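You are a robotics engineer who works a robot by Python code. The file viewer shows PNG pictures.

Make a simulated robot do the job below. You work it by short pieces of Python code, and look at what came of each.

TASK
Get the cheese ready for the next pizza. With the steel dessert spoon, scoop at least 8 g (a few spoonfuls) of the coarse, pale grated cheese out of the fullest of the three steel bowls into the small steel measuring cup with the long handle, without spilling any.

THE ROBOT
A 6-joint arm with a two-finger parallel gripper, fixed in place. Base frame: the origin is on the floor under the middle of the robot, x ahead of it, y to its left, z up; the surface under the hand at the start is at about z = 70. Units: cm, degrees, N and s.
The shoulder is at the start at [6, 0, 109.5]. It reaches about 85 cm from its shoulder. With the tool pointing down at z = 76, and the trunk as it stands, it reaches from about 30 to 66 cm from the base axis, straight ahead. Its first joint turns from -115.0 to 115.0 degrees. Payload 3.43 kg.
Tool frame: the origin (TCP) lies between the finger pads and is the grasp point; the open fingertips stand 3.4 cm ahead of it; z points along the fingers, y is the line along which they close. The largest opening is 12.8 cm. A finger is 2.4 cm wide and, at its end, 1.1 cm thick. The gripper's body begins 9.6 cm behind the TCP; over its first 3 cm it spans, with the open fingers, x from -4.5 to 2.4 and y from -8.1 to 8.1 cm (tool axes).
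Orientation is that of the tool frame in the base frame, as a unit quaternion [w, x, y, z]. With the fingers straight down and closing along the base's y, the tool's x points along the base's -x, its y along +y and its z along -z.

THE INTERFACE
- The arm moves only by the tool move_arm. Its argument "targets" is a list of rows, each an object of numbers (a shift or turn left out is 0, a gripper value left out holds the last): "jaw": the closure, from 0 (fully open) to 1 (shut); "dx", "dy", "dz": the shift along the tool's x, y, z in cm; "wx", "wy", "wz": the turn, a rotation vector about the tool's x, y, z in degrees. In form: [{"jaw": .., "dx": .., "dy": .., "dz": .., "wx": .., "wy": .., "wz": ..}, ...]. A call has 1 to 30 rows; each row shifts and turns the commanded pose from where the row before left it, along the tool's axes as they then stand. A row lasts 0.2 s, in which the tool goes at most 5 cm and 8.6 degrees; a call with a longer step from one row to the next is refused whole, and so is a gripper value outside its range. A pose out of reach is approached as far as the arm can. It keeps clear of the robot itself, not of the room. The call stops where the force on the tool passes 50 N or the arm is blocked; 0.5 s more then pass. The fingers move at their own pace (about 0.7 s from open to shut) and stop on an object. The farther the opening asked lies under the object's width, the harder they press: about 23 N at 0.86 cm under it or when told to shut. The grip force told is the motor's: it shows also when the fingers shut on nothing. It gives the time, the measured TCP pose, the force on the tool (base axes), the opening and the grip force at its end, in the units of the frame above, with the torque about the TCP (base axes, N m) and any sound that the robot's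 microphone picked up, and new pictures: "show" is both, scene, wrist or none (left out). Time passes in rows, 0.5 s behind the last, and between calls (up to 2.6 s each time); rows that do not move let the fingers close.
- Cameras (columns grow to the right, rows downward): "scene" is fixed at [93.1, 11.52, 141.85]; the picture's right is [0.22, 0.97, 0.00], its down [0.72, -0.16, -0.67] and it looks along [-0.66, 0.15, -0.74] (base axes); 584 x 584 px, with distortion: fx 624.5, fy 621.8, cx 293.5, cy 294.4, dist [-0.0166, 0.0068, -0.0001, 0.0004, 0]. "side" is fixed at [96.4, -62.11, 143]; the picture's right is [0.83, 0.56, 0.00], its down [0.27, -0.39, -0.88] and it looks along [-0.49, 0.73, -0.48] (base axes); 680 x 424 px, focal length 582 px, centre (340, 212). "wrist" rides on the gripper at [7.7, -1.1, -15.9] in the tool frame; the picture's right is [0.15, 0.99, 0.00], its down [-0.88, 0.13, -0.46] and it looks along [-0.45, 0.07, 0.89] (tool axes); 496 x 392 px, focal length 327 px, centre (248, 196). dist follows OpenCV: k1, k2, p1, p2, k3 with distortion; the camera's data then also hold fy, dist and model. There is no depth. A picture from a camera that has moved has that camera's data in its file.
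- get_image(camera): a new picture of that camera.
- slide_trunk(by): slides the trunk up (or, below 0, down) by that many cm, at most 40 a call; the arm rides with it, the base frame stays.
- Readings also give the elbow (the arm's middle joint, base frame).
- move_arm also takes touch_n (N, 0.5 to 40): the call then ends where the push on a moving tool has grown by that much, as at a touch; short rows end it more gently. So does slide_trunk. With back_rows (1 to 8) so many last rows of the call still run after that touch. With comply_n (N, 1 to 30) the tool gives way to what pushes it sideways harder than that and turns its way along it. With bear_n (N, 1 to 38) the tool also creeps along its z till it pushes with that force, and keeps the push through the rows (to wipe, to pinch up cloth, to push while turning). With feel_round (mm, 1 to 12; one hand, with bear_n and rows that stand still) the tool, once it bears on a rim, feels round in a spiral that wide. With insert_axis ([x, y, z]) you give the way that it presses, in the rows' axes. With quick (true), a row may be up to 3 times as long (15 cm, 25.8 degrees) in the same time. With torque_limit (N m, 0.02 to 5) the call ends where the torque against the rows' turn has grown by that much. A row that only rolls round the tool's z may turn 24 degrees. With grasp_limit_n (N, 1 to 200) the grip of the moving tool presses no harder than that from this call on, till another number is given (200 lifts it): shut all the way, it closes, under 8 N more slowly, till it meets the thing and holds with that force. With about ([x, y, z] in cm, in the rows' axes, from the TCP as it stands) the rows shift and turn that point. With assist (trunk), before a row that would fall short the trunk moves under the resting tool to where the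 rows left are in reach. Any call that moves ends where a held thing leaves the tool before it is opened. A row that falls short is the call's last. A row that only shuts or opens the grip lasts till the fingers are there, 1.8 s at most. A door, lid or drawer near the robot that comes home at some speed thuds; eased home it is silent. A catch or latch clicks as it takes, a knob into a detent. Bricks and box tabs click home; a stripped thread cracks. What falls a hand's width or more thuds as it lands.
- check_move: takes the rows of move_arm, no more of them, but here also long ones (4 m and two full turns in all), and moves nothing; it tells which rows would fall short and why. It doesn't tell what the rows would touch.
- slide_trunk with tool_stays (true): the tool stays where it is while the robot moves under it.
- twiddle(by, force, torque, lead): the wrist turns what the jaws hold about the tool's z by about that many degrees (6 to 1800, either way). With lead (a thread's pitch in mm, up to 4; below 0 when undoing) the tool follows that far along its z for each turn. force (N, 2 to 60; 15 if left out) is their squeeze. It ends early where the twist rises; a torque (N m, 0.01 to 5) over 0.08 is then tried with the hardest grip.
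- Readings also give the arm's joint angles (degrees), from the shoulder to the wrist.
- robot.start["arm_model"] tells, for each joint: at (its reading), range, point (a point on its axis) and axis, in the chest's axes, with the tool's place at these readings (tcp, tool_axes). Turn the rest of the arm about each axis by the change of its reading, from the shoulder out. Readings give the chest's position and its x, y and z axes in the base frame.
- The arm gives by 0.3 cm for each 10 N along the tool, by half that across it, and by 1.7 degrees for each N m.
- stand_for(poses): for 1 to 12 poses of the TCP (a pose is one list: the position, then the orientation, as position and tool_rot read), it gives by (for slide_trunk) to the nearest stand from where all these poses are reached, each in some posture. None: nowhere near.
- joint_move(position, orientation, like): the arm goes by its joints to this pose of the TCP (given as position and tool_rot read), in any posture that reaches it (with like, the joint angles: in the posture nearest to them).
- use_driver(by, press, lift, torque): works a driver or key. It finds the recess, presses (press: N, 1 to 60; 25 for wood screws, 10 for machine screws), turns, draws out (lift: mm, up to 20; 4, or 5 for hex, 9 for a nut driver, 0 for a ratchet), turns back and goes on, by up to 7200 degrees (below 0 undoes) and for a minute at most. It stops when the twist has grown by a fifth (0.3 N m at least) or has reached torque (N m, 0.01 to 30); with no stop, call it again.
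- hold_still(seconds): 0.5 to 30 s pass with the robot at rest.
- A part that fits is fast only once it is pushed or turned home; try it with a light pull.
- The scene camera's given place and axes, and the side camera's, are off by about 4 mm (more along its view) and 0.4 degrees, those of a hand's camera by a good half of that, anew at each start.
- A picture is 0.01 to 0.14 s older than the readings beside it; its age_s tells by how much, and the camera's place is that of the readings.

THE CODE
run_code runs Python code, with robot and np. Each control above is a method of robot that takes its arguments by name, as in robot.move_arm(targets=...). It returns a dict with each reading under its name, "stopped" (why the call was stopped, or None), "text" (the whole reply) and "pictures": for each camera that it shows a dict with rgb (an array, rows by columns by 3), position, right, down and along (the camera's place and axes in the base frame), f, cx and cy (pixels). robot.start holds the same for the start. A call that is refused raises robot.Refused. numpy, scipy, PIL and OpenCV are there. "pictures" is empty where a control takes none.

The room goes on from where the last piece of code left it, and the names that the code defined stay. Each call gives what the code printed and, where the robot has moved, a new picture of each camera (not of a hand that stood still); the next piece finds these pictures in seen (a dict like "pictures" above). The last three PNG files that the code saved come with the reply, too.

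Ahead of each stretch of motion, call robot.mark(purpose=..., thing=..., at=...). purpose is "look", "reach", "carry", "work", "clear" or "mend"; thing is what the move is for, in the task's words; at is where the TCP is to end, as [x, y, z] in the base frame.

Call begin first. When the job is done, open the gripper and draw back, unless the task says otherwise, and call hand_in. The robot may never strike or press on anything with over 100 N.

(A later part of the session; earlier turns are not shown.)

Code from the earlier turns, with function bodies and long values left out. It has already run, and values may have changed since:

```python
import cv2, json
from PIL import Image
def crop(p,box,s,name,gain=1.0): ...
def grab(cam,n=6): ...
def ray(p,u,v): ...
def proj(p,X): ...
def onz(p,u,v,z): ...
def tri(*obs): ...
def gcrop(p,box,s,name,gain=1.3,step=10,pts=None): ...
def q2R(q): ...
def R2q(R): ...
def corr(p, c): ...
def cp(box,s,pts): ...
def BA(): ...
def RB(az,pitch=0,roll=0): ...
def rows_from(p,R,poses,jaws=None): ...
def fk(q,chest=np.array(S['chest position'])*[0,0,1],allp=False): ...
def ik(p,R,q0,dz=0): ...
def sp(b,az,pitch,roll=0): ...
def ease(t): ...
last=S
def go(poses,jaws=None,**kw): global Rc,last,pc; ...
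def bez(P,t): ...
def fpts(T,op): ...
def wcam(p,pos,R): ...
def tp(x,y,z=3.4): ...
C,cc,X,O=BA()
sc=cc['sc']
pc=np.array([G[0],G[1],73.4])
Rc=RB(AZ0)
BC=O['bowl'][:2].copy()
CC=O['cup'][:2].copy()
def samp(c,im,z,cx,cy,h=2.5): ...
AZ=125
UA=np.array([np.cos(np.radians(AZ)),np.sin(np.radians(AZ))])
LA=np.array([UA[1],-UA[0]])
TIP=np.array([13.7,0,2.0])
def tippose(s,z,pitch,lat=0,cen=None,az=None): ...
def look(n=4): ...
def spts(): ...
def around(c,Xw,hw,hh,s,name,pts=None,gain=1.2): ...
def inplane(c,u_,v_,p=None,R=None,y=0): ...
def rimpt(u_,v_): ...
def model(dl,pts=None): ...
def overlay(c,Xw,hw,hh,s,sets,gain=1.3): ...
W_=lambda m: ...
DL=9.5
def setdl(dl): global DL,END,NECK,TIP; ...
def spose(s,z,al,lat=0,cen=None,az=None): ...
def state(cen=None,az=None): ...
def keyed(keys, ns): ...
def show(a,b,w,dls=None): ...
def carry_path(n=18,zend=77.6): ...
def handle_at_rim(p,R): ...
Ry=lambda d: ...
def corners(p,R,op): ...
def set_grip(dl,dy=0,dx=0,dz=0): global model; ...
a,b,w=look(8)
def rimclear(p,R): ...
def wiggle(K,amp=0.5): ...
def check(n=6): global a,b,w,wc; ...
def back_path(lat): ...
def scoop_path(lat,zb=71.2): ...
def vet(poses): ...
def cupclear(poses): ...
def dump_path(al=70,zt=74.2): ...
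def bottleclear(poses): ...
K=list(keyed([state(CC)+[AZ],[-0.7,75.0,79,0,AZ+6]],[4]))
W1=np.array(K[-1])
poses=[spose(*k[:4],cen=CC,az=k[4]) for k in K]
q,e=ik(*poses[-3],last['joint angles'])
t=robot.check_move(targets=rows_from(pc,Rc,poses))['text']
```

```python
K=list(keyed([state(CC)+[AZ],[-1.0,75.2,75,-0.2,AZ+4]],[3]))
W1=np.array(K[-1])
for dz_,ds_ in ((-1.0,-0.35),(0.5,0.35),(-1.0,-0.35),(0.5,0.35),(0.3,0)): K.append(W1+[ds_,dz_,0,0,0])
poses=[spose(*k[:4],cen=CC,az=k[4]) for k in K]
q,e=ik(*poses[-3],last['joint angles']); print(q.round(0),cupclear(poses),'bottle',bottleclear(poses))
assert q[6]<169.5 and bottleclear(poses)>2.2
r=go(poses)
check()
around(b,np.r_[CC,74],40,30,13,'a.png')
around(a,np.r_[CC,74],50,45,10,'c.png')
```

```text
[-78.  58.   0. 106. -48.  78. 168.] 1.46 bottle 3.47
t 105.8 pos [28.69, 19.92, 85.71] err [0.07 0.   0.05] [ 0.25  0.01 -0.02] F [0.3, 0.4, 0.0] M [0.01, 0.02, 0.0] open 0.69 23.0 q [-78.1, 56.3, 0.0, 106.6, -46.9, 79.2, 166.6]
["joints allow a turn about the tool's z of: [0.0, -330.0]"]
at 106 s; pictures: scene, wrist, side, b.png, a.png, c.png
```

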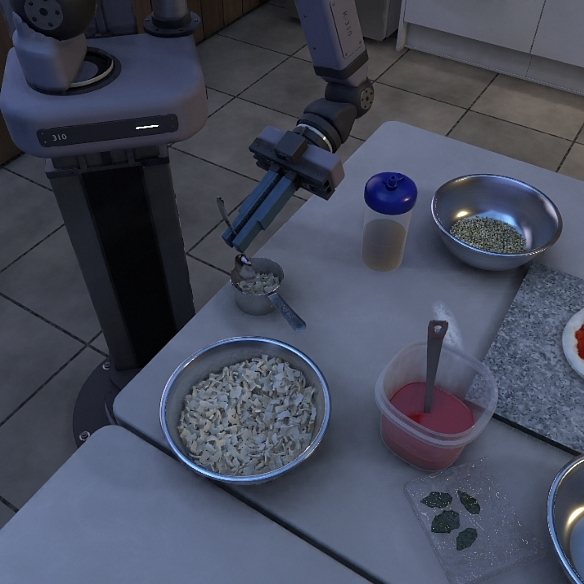

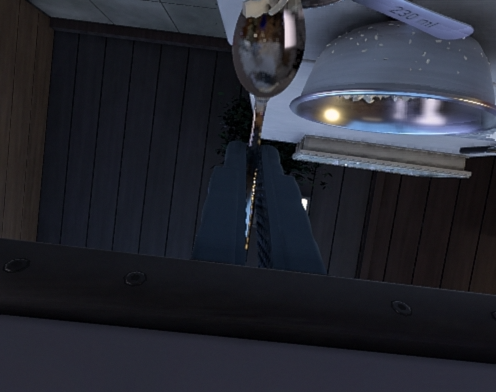

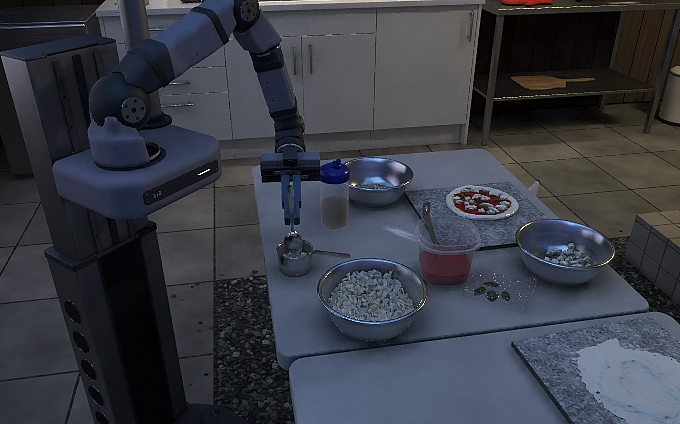

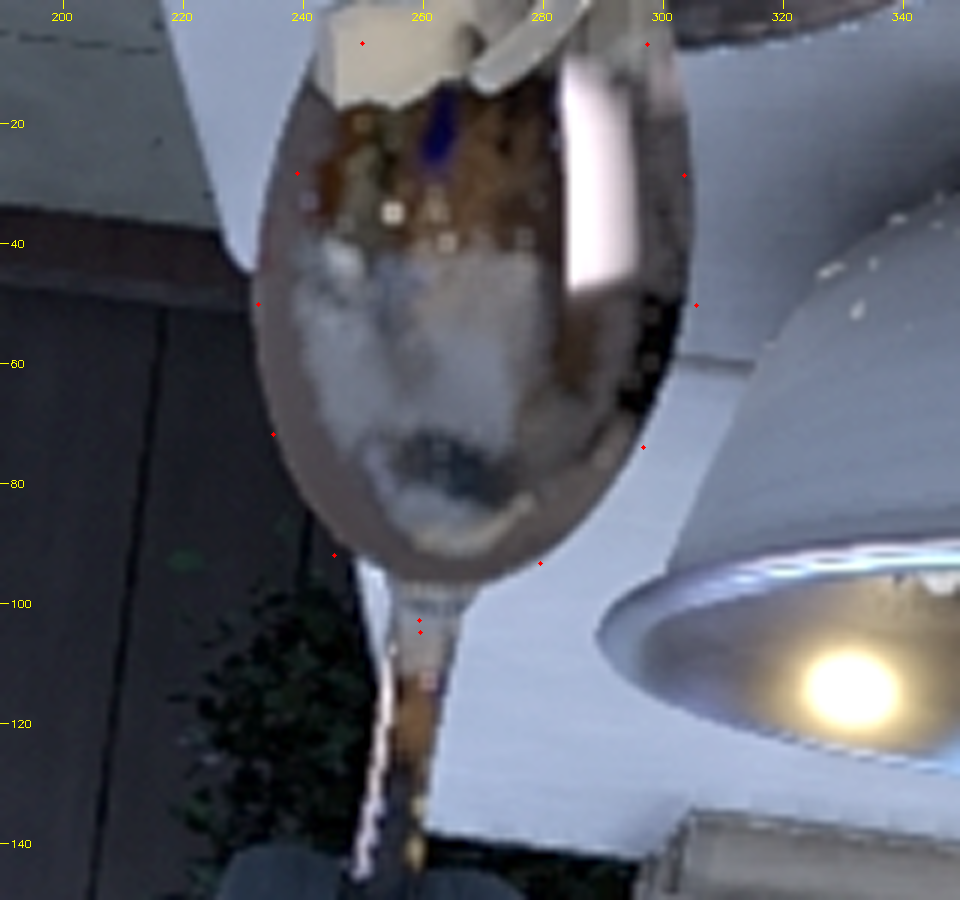

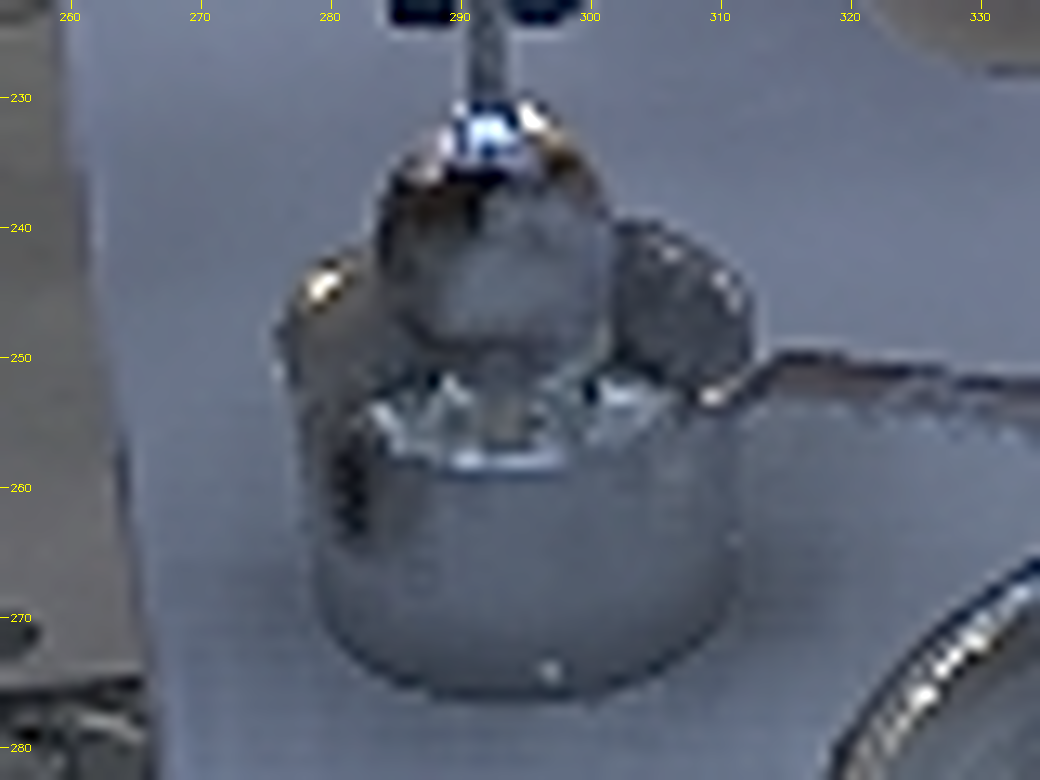

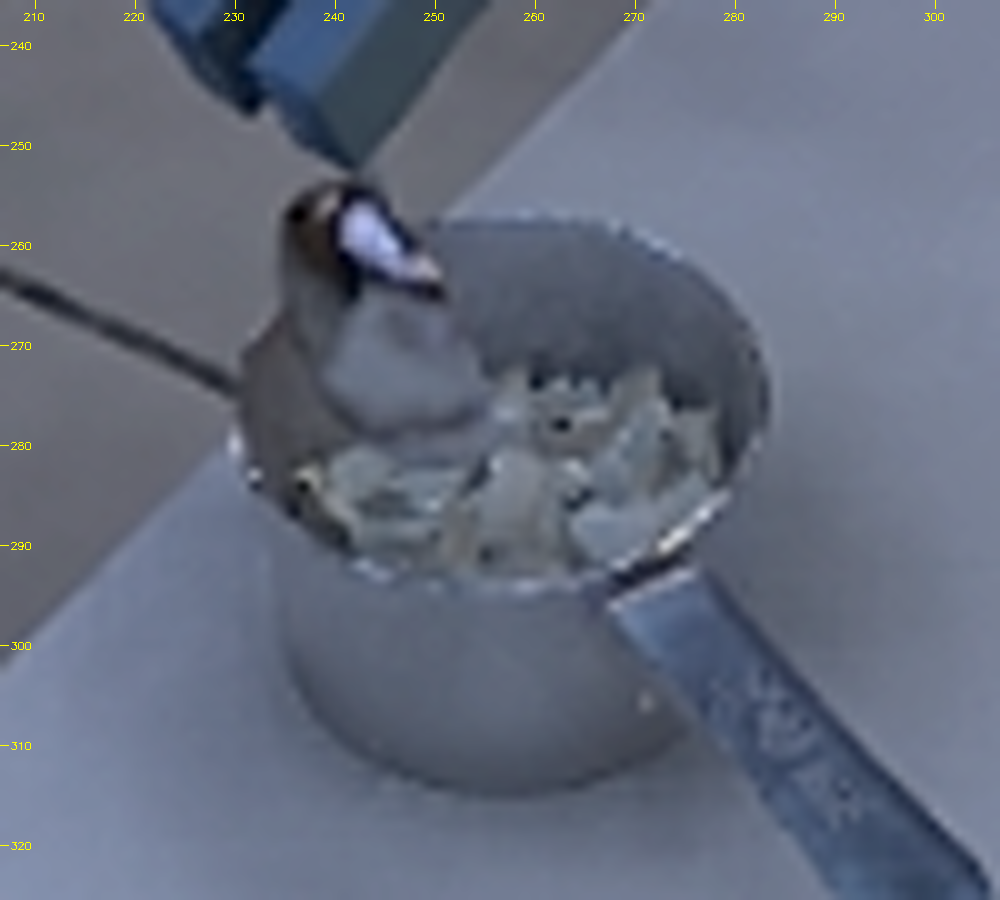

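```python
def wallz(c,u_,v_,r=3.65):
    o,dd=ray(c,u_,v_); A_=dd[:2]@dd[:2]; B_=2*(o[:2]-CC)@dd[:2]; C_=(o[:2]-CC)@(o[:2]-CC)-r*r
    D=B_*B_-4*A_*C_
    if D<0: return None
    Q=o+dd*(-B_+np.sqrt(D))/(2*A_); return (Q-np.r_[CC,0]).round(1)
print('empty floor edge',[wallz(sc,*p) for p in [(257,280.5),(246,282.5),(268,282.5)]])
print('scene',[wallz(a,*p) for p in [(257,274),(262,274),(267,274.5),(271,274.5),(276,277),(243,281),(237,283)]])
print('side',[wallz(b,*p) for p in [(285,254),(289,252.5),(298,252),(303,252.5)]])
a,b,w=look(12)
around(a,np.r_[CC,74],32,26,16,'a.png',gain=1.7)
```

```text
empty floor edge [array([-3.6,  0.5, 70.3]), array([-3.4, -1.3, 70.4]), array([-2.9,  2.2, 70.1])]
scene [array([-3.6,  0.6, 71.8]), array([-3.4,  1.3, 71.8]), array([-3. ,  2.1, 71.9]), array([-2.5,  2.6, 72.2]), array([-1.7,  3.2, 72.4]), array([-3.2, -1.8, 71.1]), array([-2.3, -2.8, 71.8])]
side [array([-3.5,  0.9, 71.9]), array([-3.1,  1.9, 71.9]), array([-1.6,  3.3, 71.8]), array([-0.5,  3.6, 71.9])]
at 106 s; pictures: a.png
```

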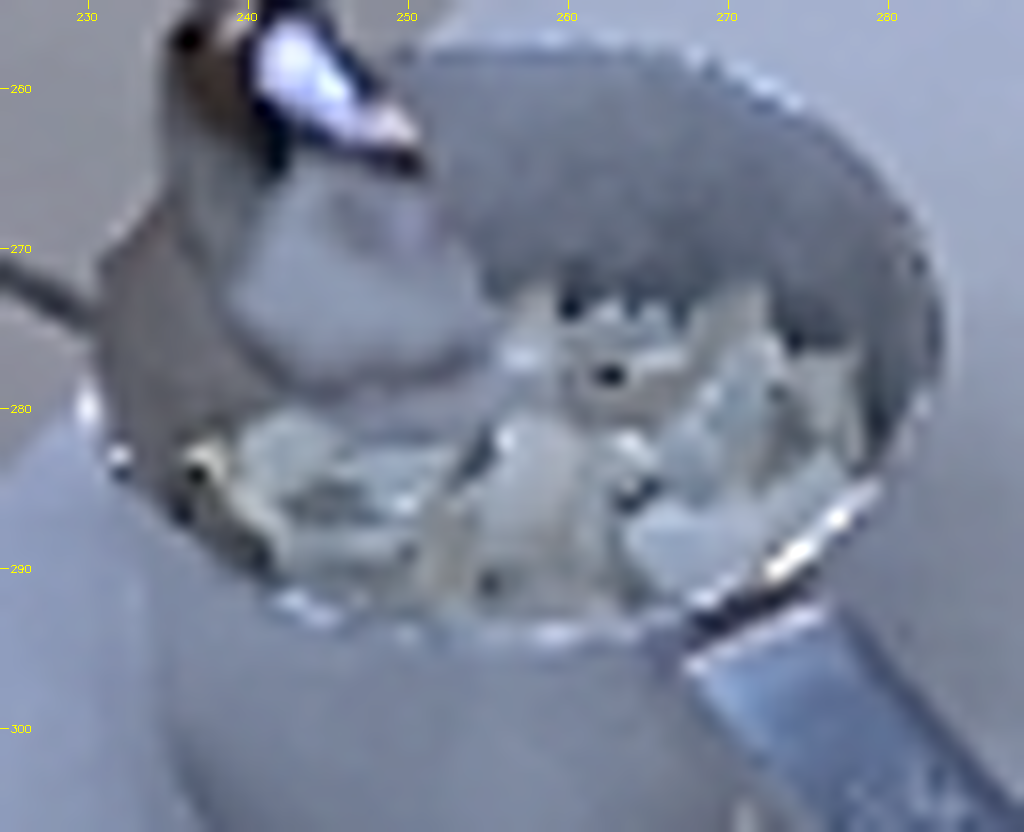

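```python
def spose2(s,z,al,lat,az,cen=None):
    cen=BC if cen is None else cen
    R=RB(az,al-DL+5.2); t=np.r_[cen+s*UA+lat*LA,z]; return t-R@TIP,R
def azn(): return float(np.degrees(np.arctan2(-Rc[0,1],Rc[1,1]))+180)%360
print(azn())
def back_path(lat):
    st=state()
    K=keyed([st+[azn()],[st[0]+0.8,77.6,48,st[3]+0.1,AZ+1],[9,80.0,36,-8.5+lat*0.3,AZ],[-1.6,77.0,40,lat-0.6,AZ],[-2.7,74.6,43,lat,AZ]],[6,5,6,3])
    return [spose2(*k) for k in K]
assert abs(azn()-129)<1
poses=back_path(0.3); print('cup',cupclear(poses),bottleclear(poses)); assert vet(poses)>0.6 and cupclear(poses)>0.6
robot.mark(purpose='carry',thing='steel dessert spoon back to the cheese bowl',at=[float(v) for v in poses[-1][0]])
r=go(poses)
wb=grab('wrist',2)
poses=scoop_path(0.3); assert vet(poses)>0.4
robot.mark(purpose='work',thing='scoop grated cheese with the spoon',at=[float(v) for v in poses[-1][0]])
r=go(poses)
check()
```

```text
129.0
cup 2.35 4.72
rows 20 step 3.2 5.6 rim 2.03
t 110.4 pos [55.91, 8.73, 82.93] err [-0.09 -0.05 -0.16] [-0.08  0.23 -0.07] F [-0.8, 0.2, -0.8] M [-0.01, 0.01, -0.06] open 0.69 23.3 q [-26.6, 51.1, 0.0, 91.7, -54.0, 45.7, 123.4]
["joints allow a turn about the tool's z of: [50.0, -290.0]"]
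rows 29 step 1.1 3.4 rim 0.82
t 116.8 pos [51.82, 10.29, 81.91] err [-0.03 -0.06  0.01] [ 0.15  0.09 -0.16] F [0.0, -1.1, -0.6] M [-0.03, -0.05, 0.02] open 0.69 22.8 q [-7.5, 50.9, 0.0, 84.3, 12.8, 50.9, 53.8]
["joints allow a turn about the tool's z of: [110.0, -220.0]"]
at 117 s; pictures: scene, wrist, side, a.png, b.png, c.png
```

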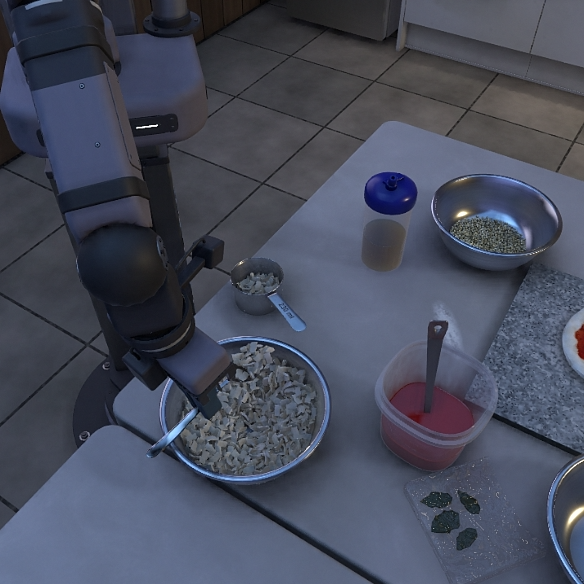

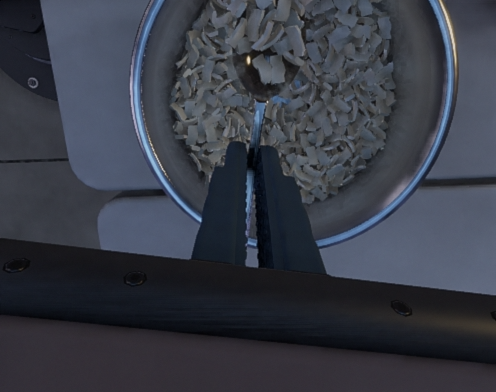

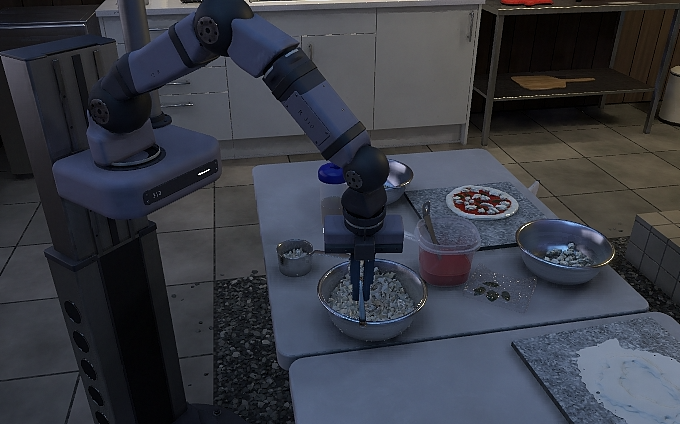

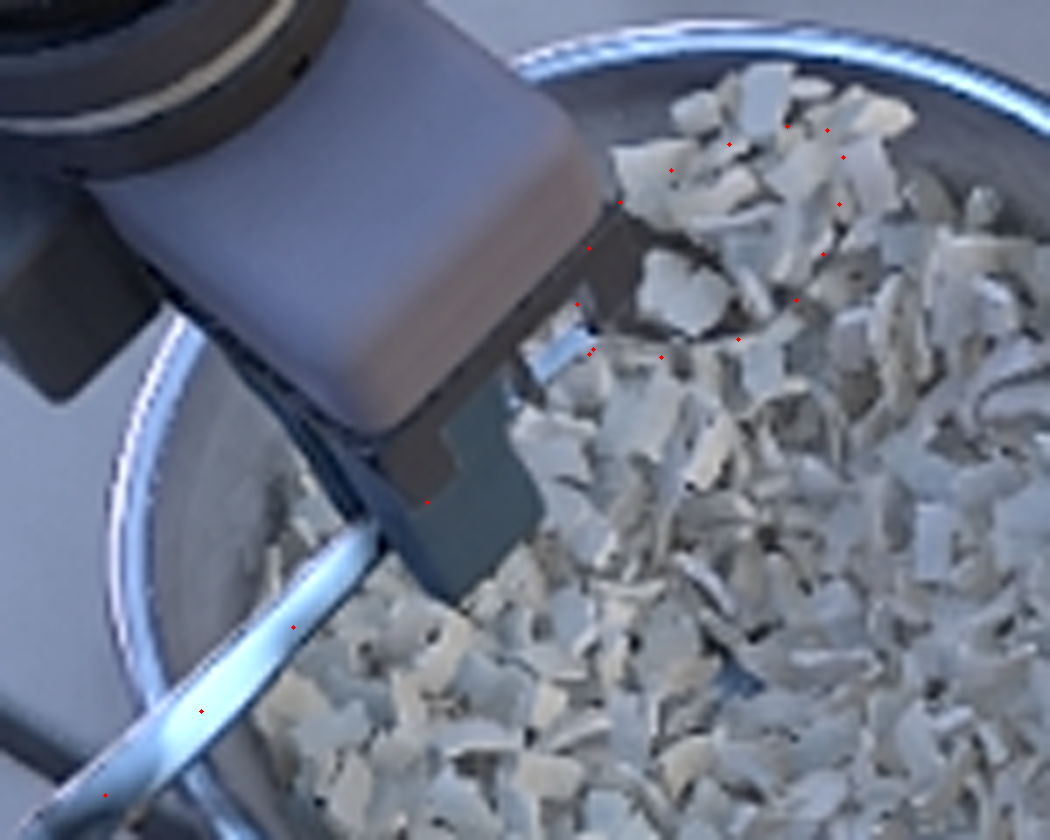

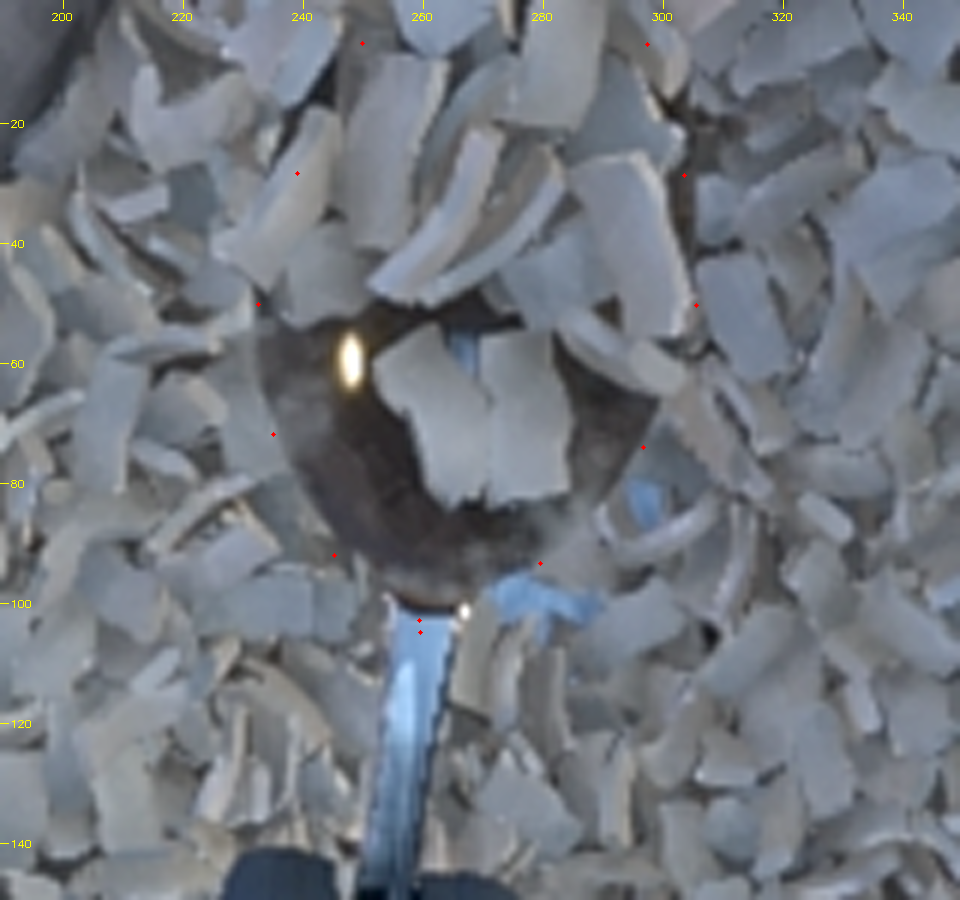

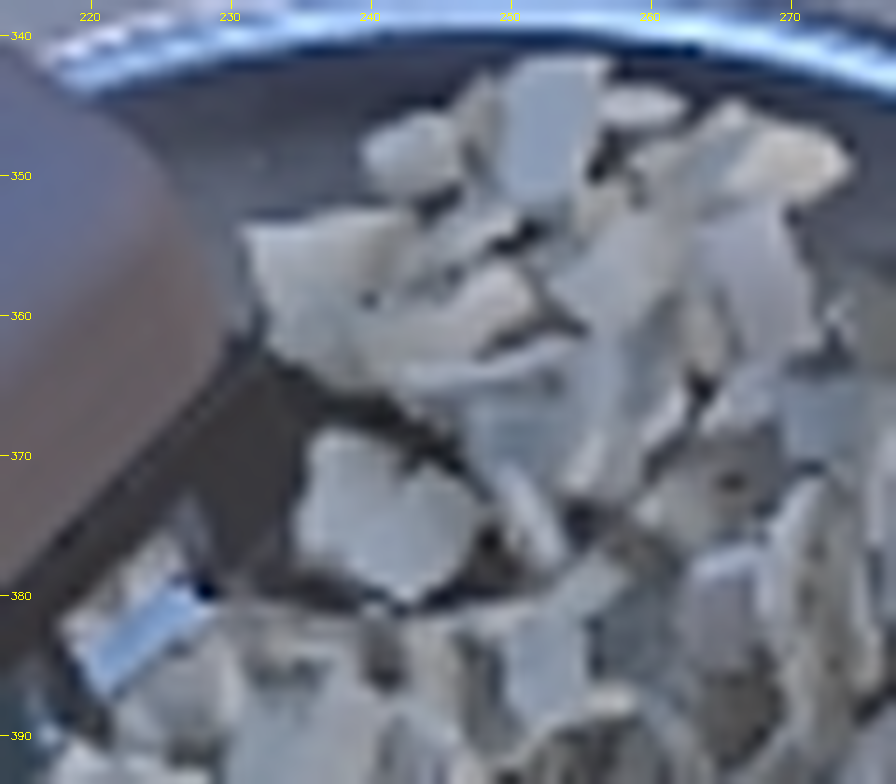

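```python
wpre=w
def carry_path(n=20,zend=77.3,send=1.3):
    st=np.array(state(CC)); en=np.array([send,zend,st[2],0]); K=[]
    for i in range(n):
        t=(i+1)/n; e=t**3*(10-15*t+6*t*t)*0.5+0.5*ease(t)
        k=st+(en-st)*e; k[1]=st[1]+0.3*np.sin(np.pi*min(e/0.8,1))+(en[1]-st[1])*ease(np.clip((t-0.6)/0.4,0,1)); K.append(k)
    return [spose(*k,cen=CC) for k in K]
poses=carry_path(); assert vet(poses)>0.6; print(cupclear(poses))
robot.mark(purpose='carry',thing='spoonful of grated cheese to the measuring cup',at=[float(v) for v in poses[-1][0]])
r=go(poses)
check()
ims=[np.clip(x['rgb'][0:115,195:345].astype(float)*1.6,0,255).astype(np.uint8) for x in (wb,wpre,w)]
Image.fromarray(cv2.resize(np.hstack(ims),None,fx=3,fy=3,interpolation=cv2.INTER_CUBIC)).save('b.png')
```

```text
rows 20 step 1.6 0.0 rim 0.86
1.09
t 121.3 pos [33.05, 13.79, 78.91] err [ 0.06 -0.08 -0.09] [ 0.15  0.09 -0.16] F [0.1, 0.1, -1.2] M [-0.02, -0.03, -0.03] open 0.7 23.1 q [-18.2, 34.9, 0.0, 129.4, 30.1, 21.8, 44.5]
["joints allow a turn about the tool's z of: [130.0, -210.0]"]
at 121 s; pictures: scene, wrist, side, a.png, c.png, b.png
```

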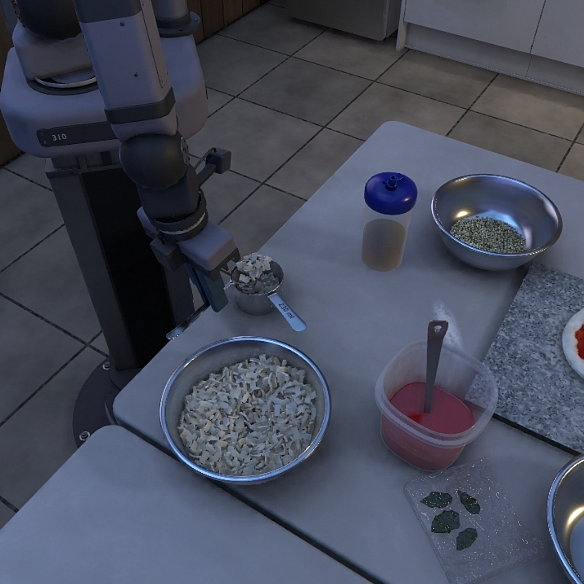

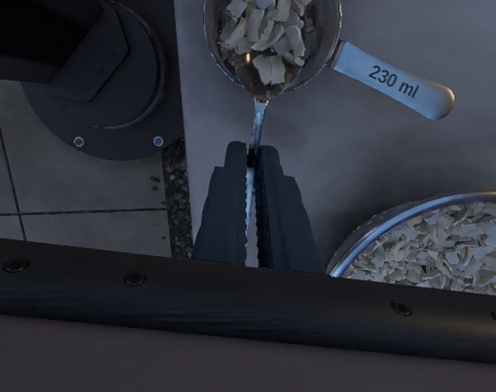

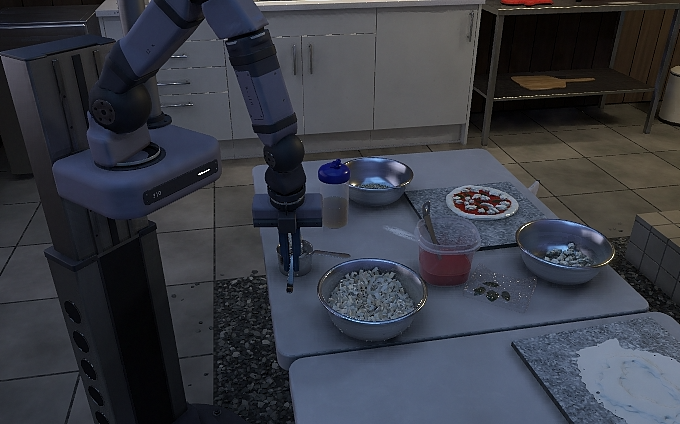

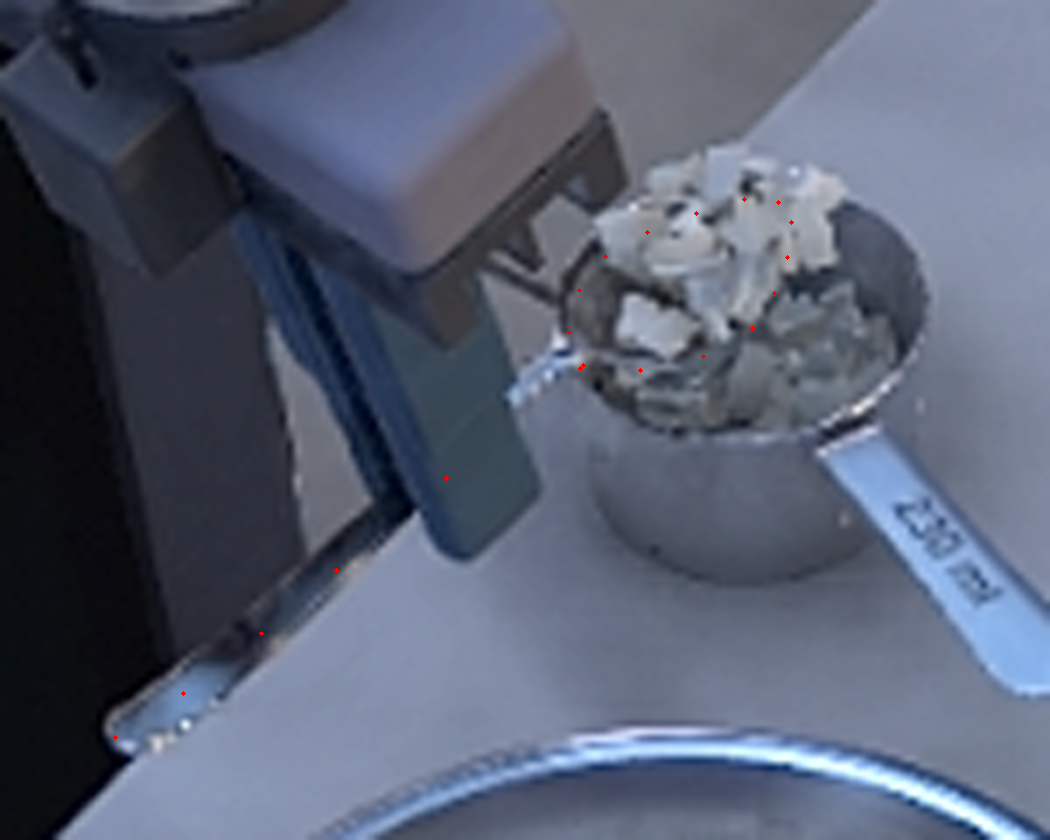

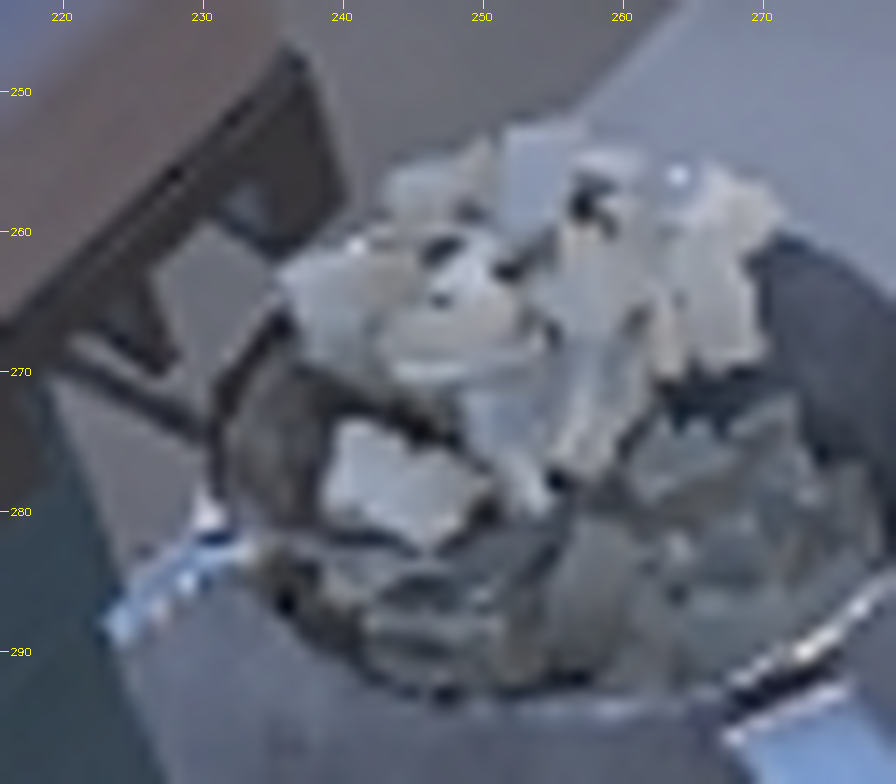

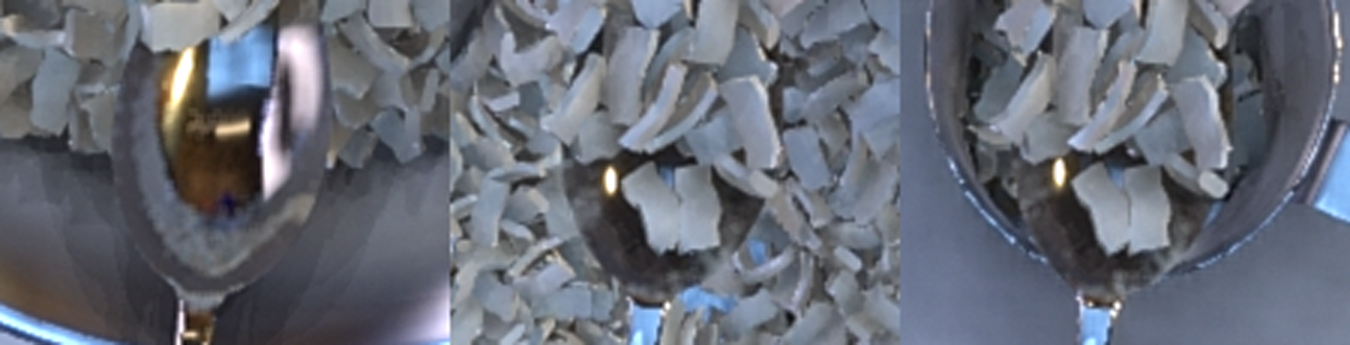

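```python
K=keyed([state(CC)+[AZ],[1.0,75.8,20,0.2,AZ+1],[0.3,74.9,46,0.2,AZ+2.5],[-0.8,74.9,76,0.1,AZ+4]],[5,4,5])
poses=[spose2(*k,cen=CC) for k in K]
vet(poses); print(cupclear(poses),bottleclear(poses)); assert cupclear(poses)>0.7 and bottleclear(poses)>2.5
robot.mark(purpose='work',thing='tip the grated cheese into the measuring cup',at=[float(v) for v in poses[-1][0]])
r=go(poses)
check()
around(b,np.r_[CC,74],40,30,13,'a.png')
around(a,np.r_[CC,74],50,45,10,'c.png')
```

```text
rows 14 step 1.1 7.9 rim 5.06
1.12 2.94
t 124.4 pos [28.6, 20.36, 85.1] err [ 0.02 -0.    0.04] [-0.06 -0.03  0.05] F [-0.1, -0.2, 0.0] M [0.02, 0.02, 0.02] open 0.69 23.1 q [-78.5, 58.4, 0.0, 104.5, -46.9, 80.2, 166.8]
["joints allow a turn about the tool's z of: [0.0, -340.0]"]
at 125 s; pictures: scene, wrist, side, b.png, a.png, c.png
```

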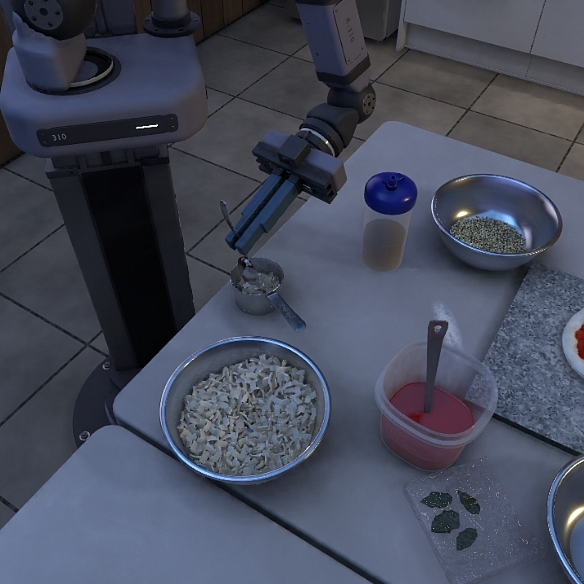

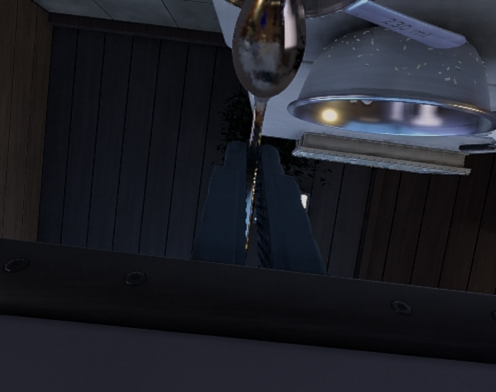

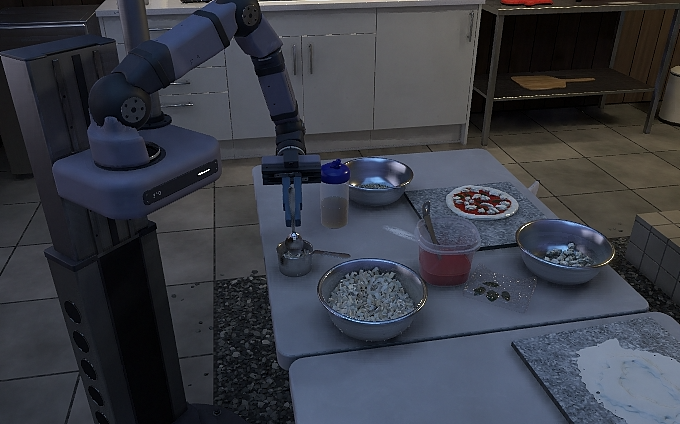

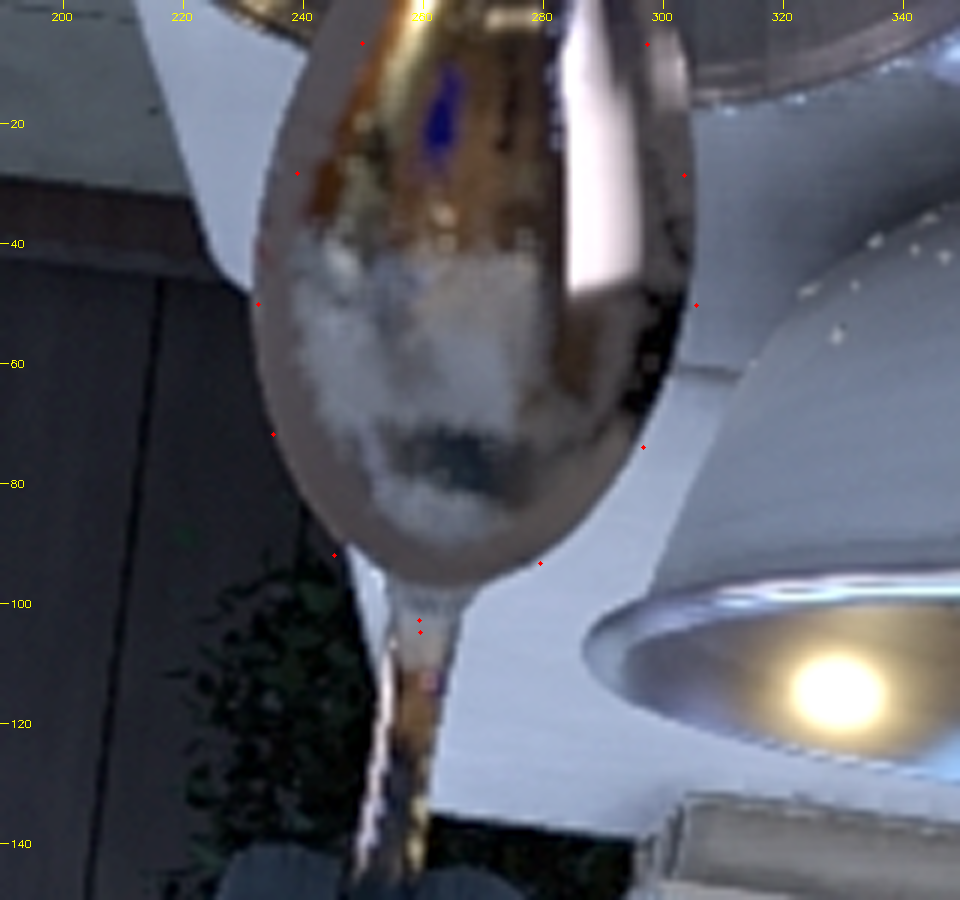

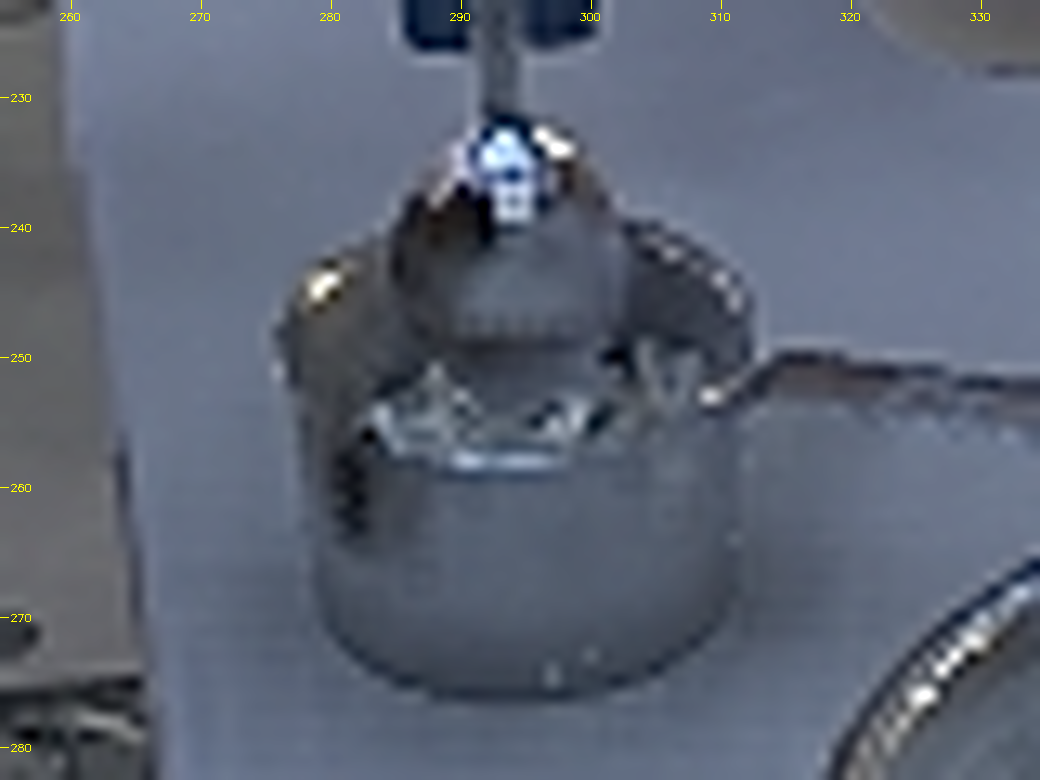

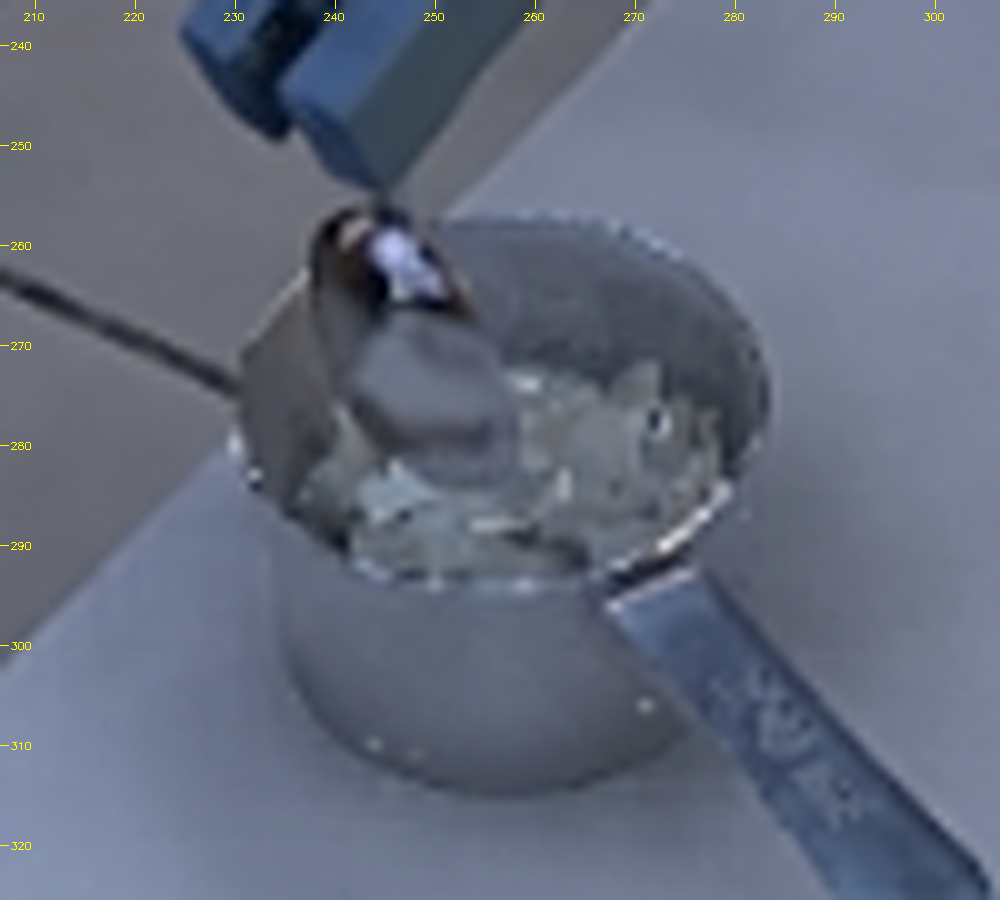

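```python
st=state(CC)
R_e=RB(134,-3); p_e=np.array([35.3,23.5,83.0]); t_e=p_e+R_e@TIP
ke=[(t_e[:2]-CC)@UA,t_e[2],-3+DL-5.2,(t_e[:2]-CC)@LA,134]; print(np.round(ke,1))
K=keyed([st+[azn()],[0.3,77.8,48,0.2,130],[1.6,79.2,20,1.0,132],ke],[5,4,6])
poses=[spose2(*k,cen=CC) for k in K]
print(cupclear(poses),bottleclear(poses)); assert vet(poses)>1 and cupclear(poses)>0.7 and bottleclear(poses)>2.5
robot.mark(purpose='carry',thing='steel dessert spoon back to its place on the table',at=[37.8,47.0,73.6])
r=go(poses)
a,b,w=look(8); w=grab('wrist',5); wc=corr(wcam(w,pc,Rc),C['wrist'])
gcrop(wc,(0,0,496,290),2,'a.png',step=40,gain=1.6)
around(wc,np.r_[CC,72],75,75,6,'b.png',gain=1.8)
around(a,pc+Rc@TIP,45,45,10,'c.png')
```

```text
[  7.4  79.9   4.1   5.9 134. ]
2.36 3.98
rows 15 step 1.7 8.0 rim 3.42
t 127.9 pos [35.26, 23.59, 83.07] err [-0.04  0.09  0.07] [-0.07 -0.23 -0.1 ] F [-0.8, 0.0, 0.7] M [-0.01, -0.02, 0.04] open 0.69 23.4 q [-36.8, 33.3, 0.0, 116.2, 5.5, 30.9, 78.1]
["joints allow a turn about the tool's z of: [90.0, -250.0]"]
at 128 s; pictures: scene, wrist, side, a.png, b.png, c.png
```

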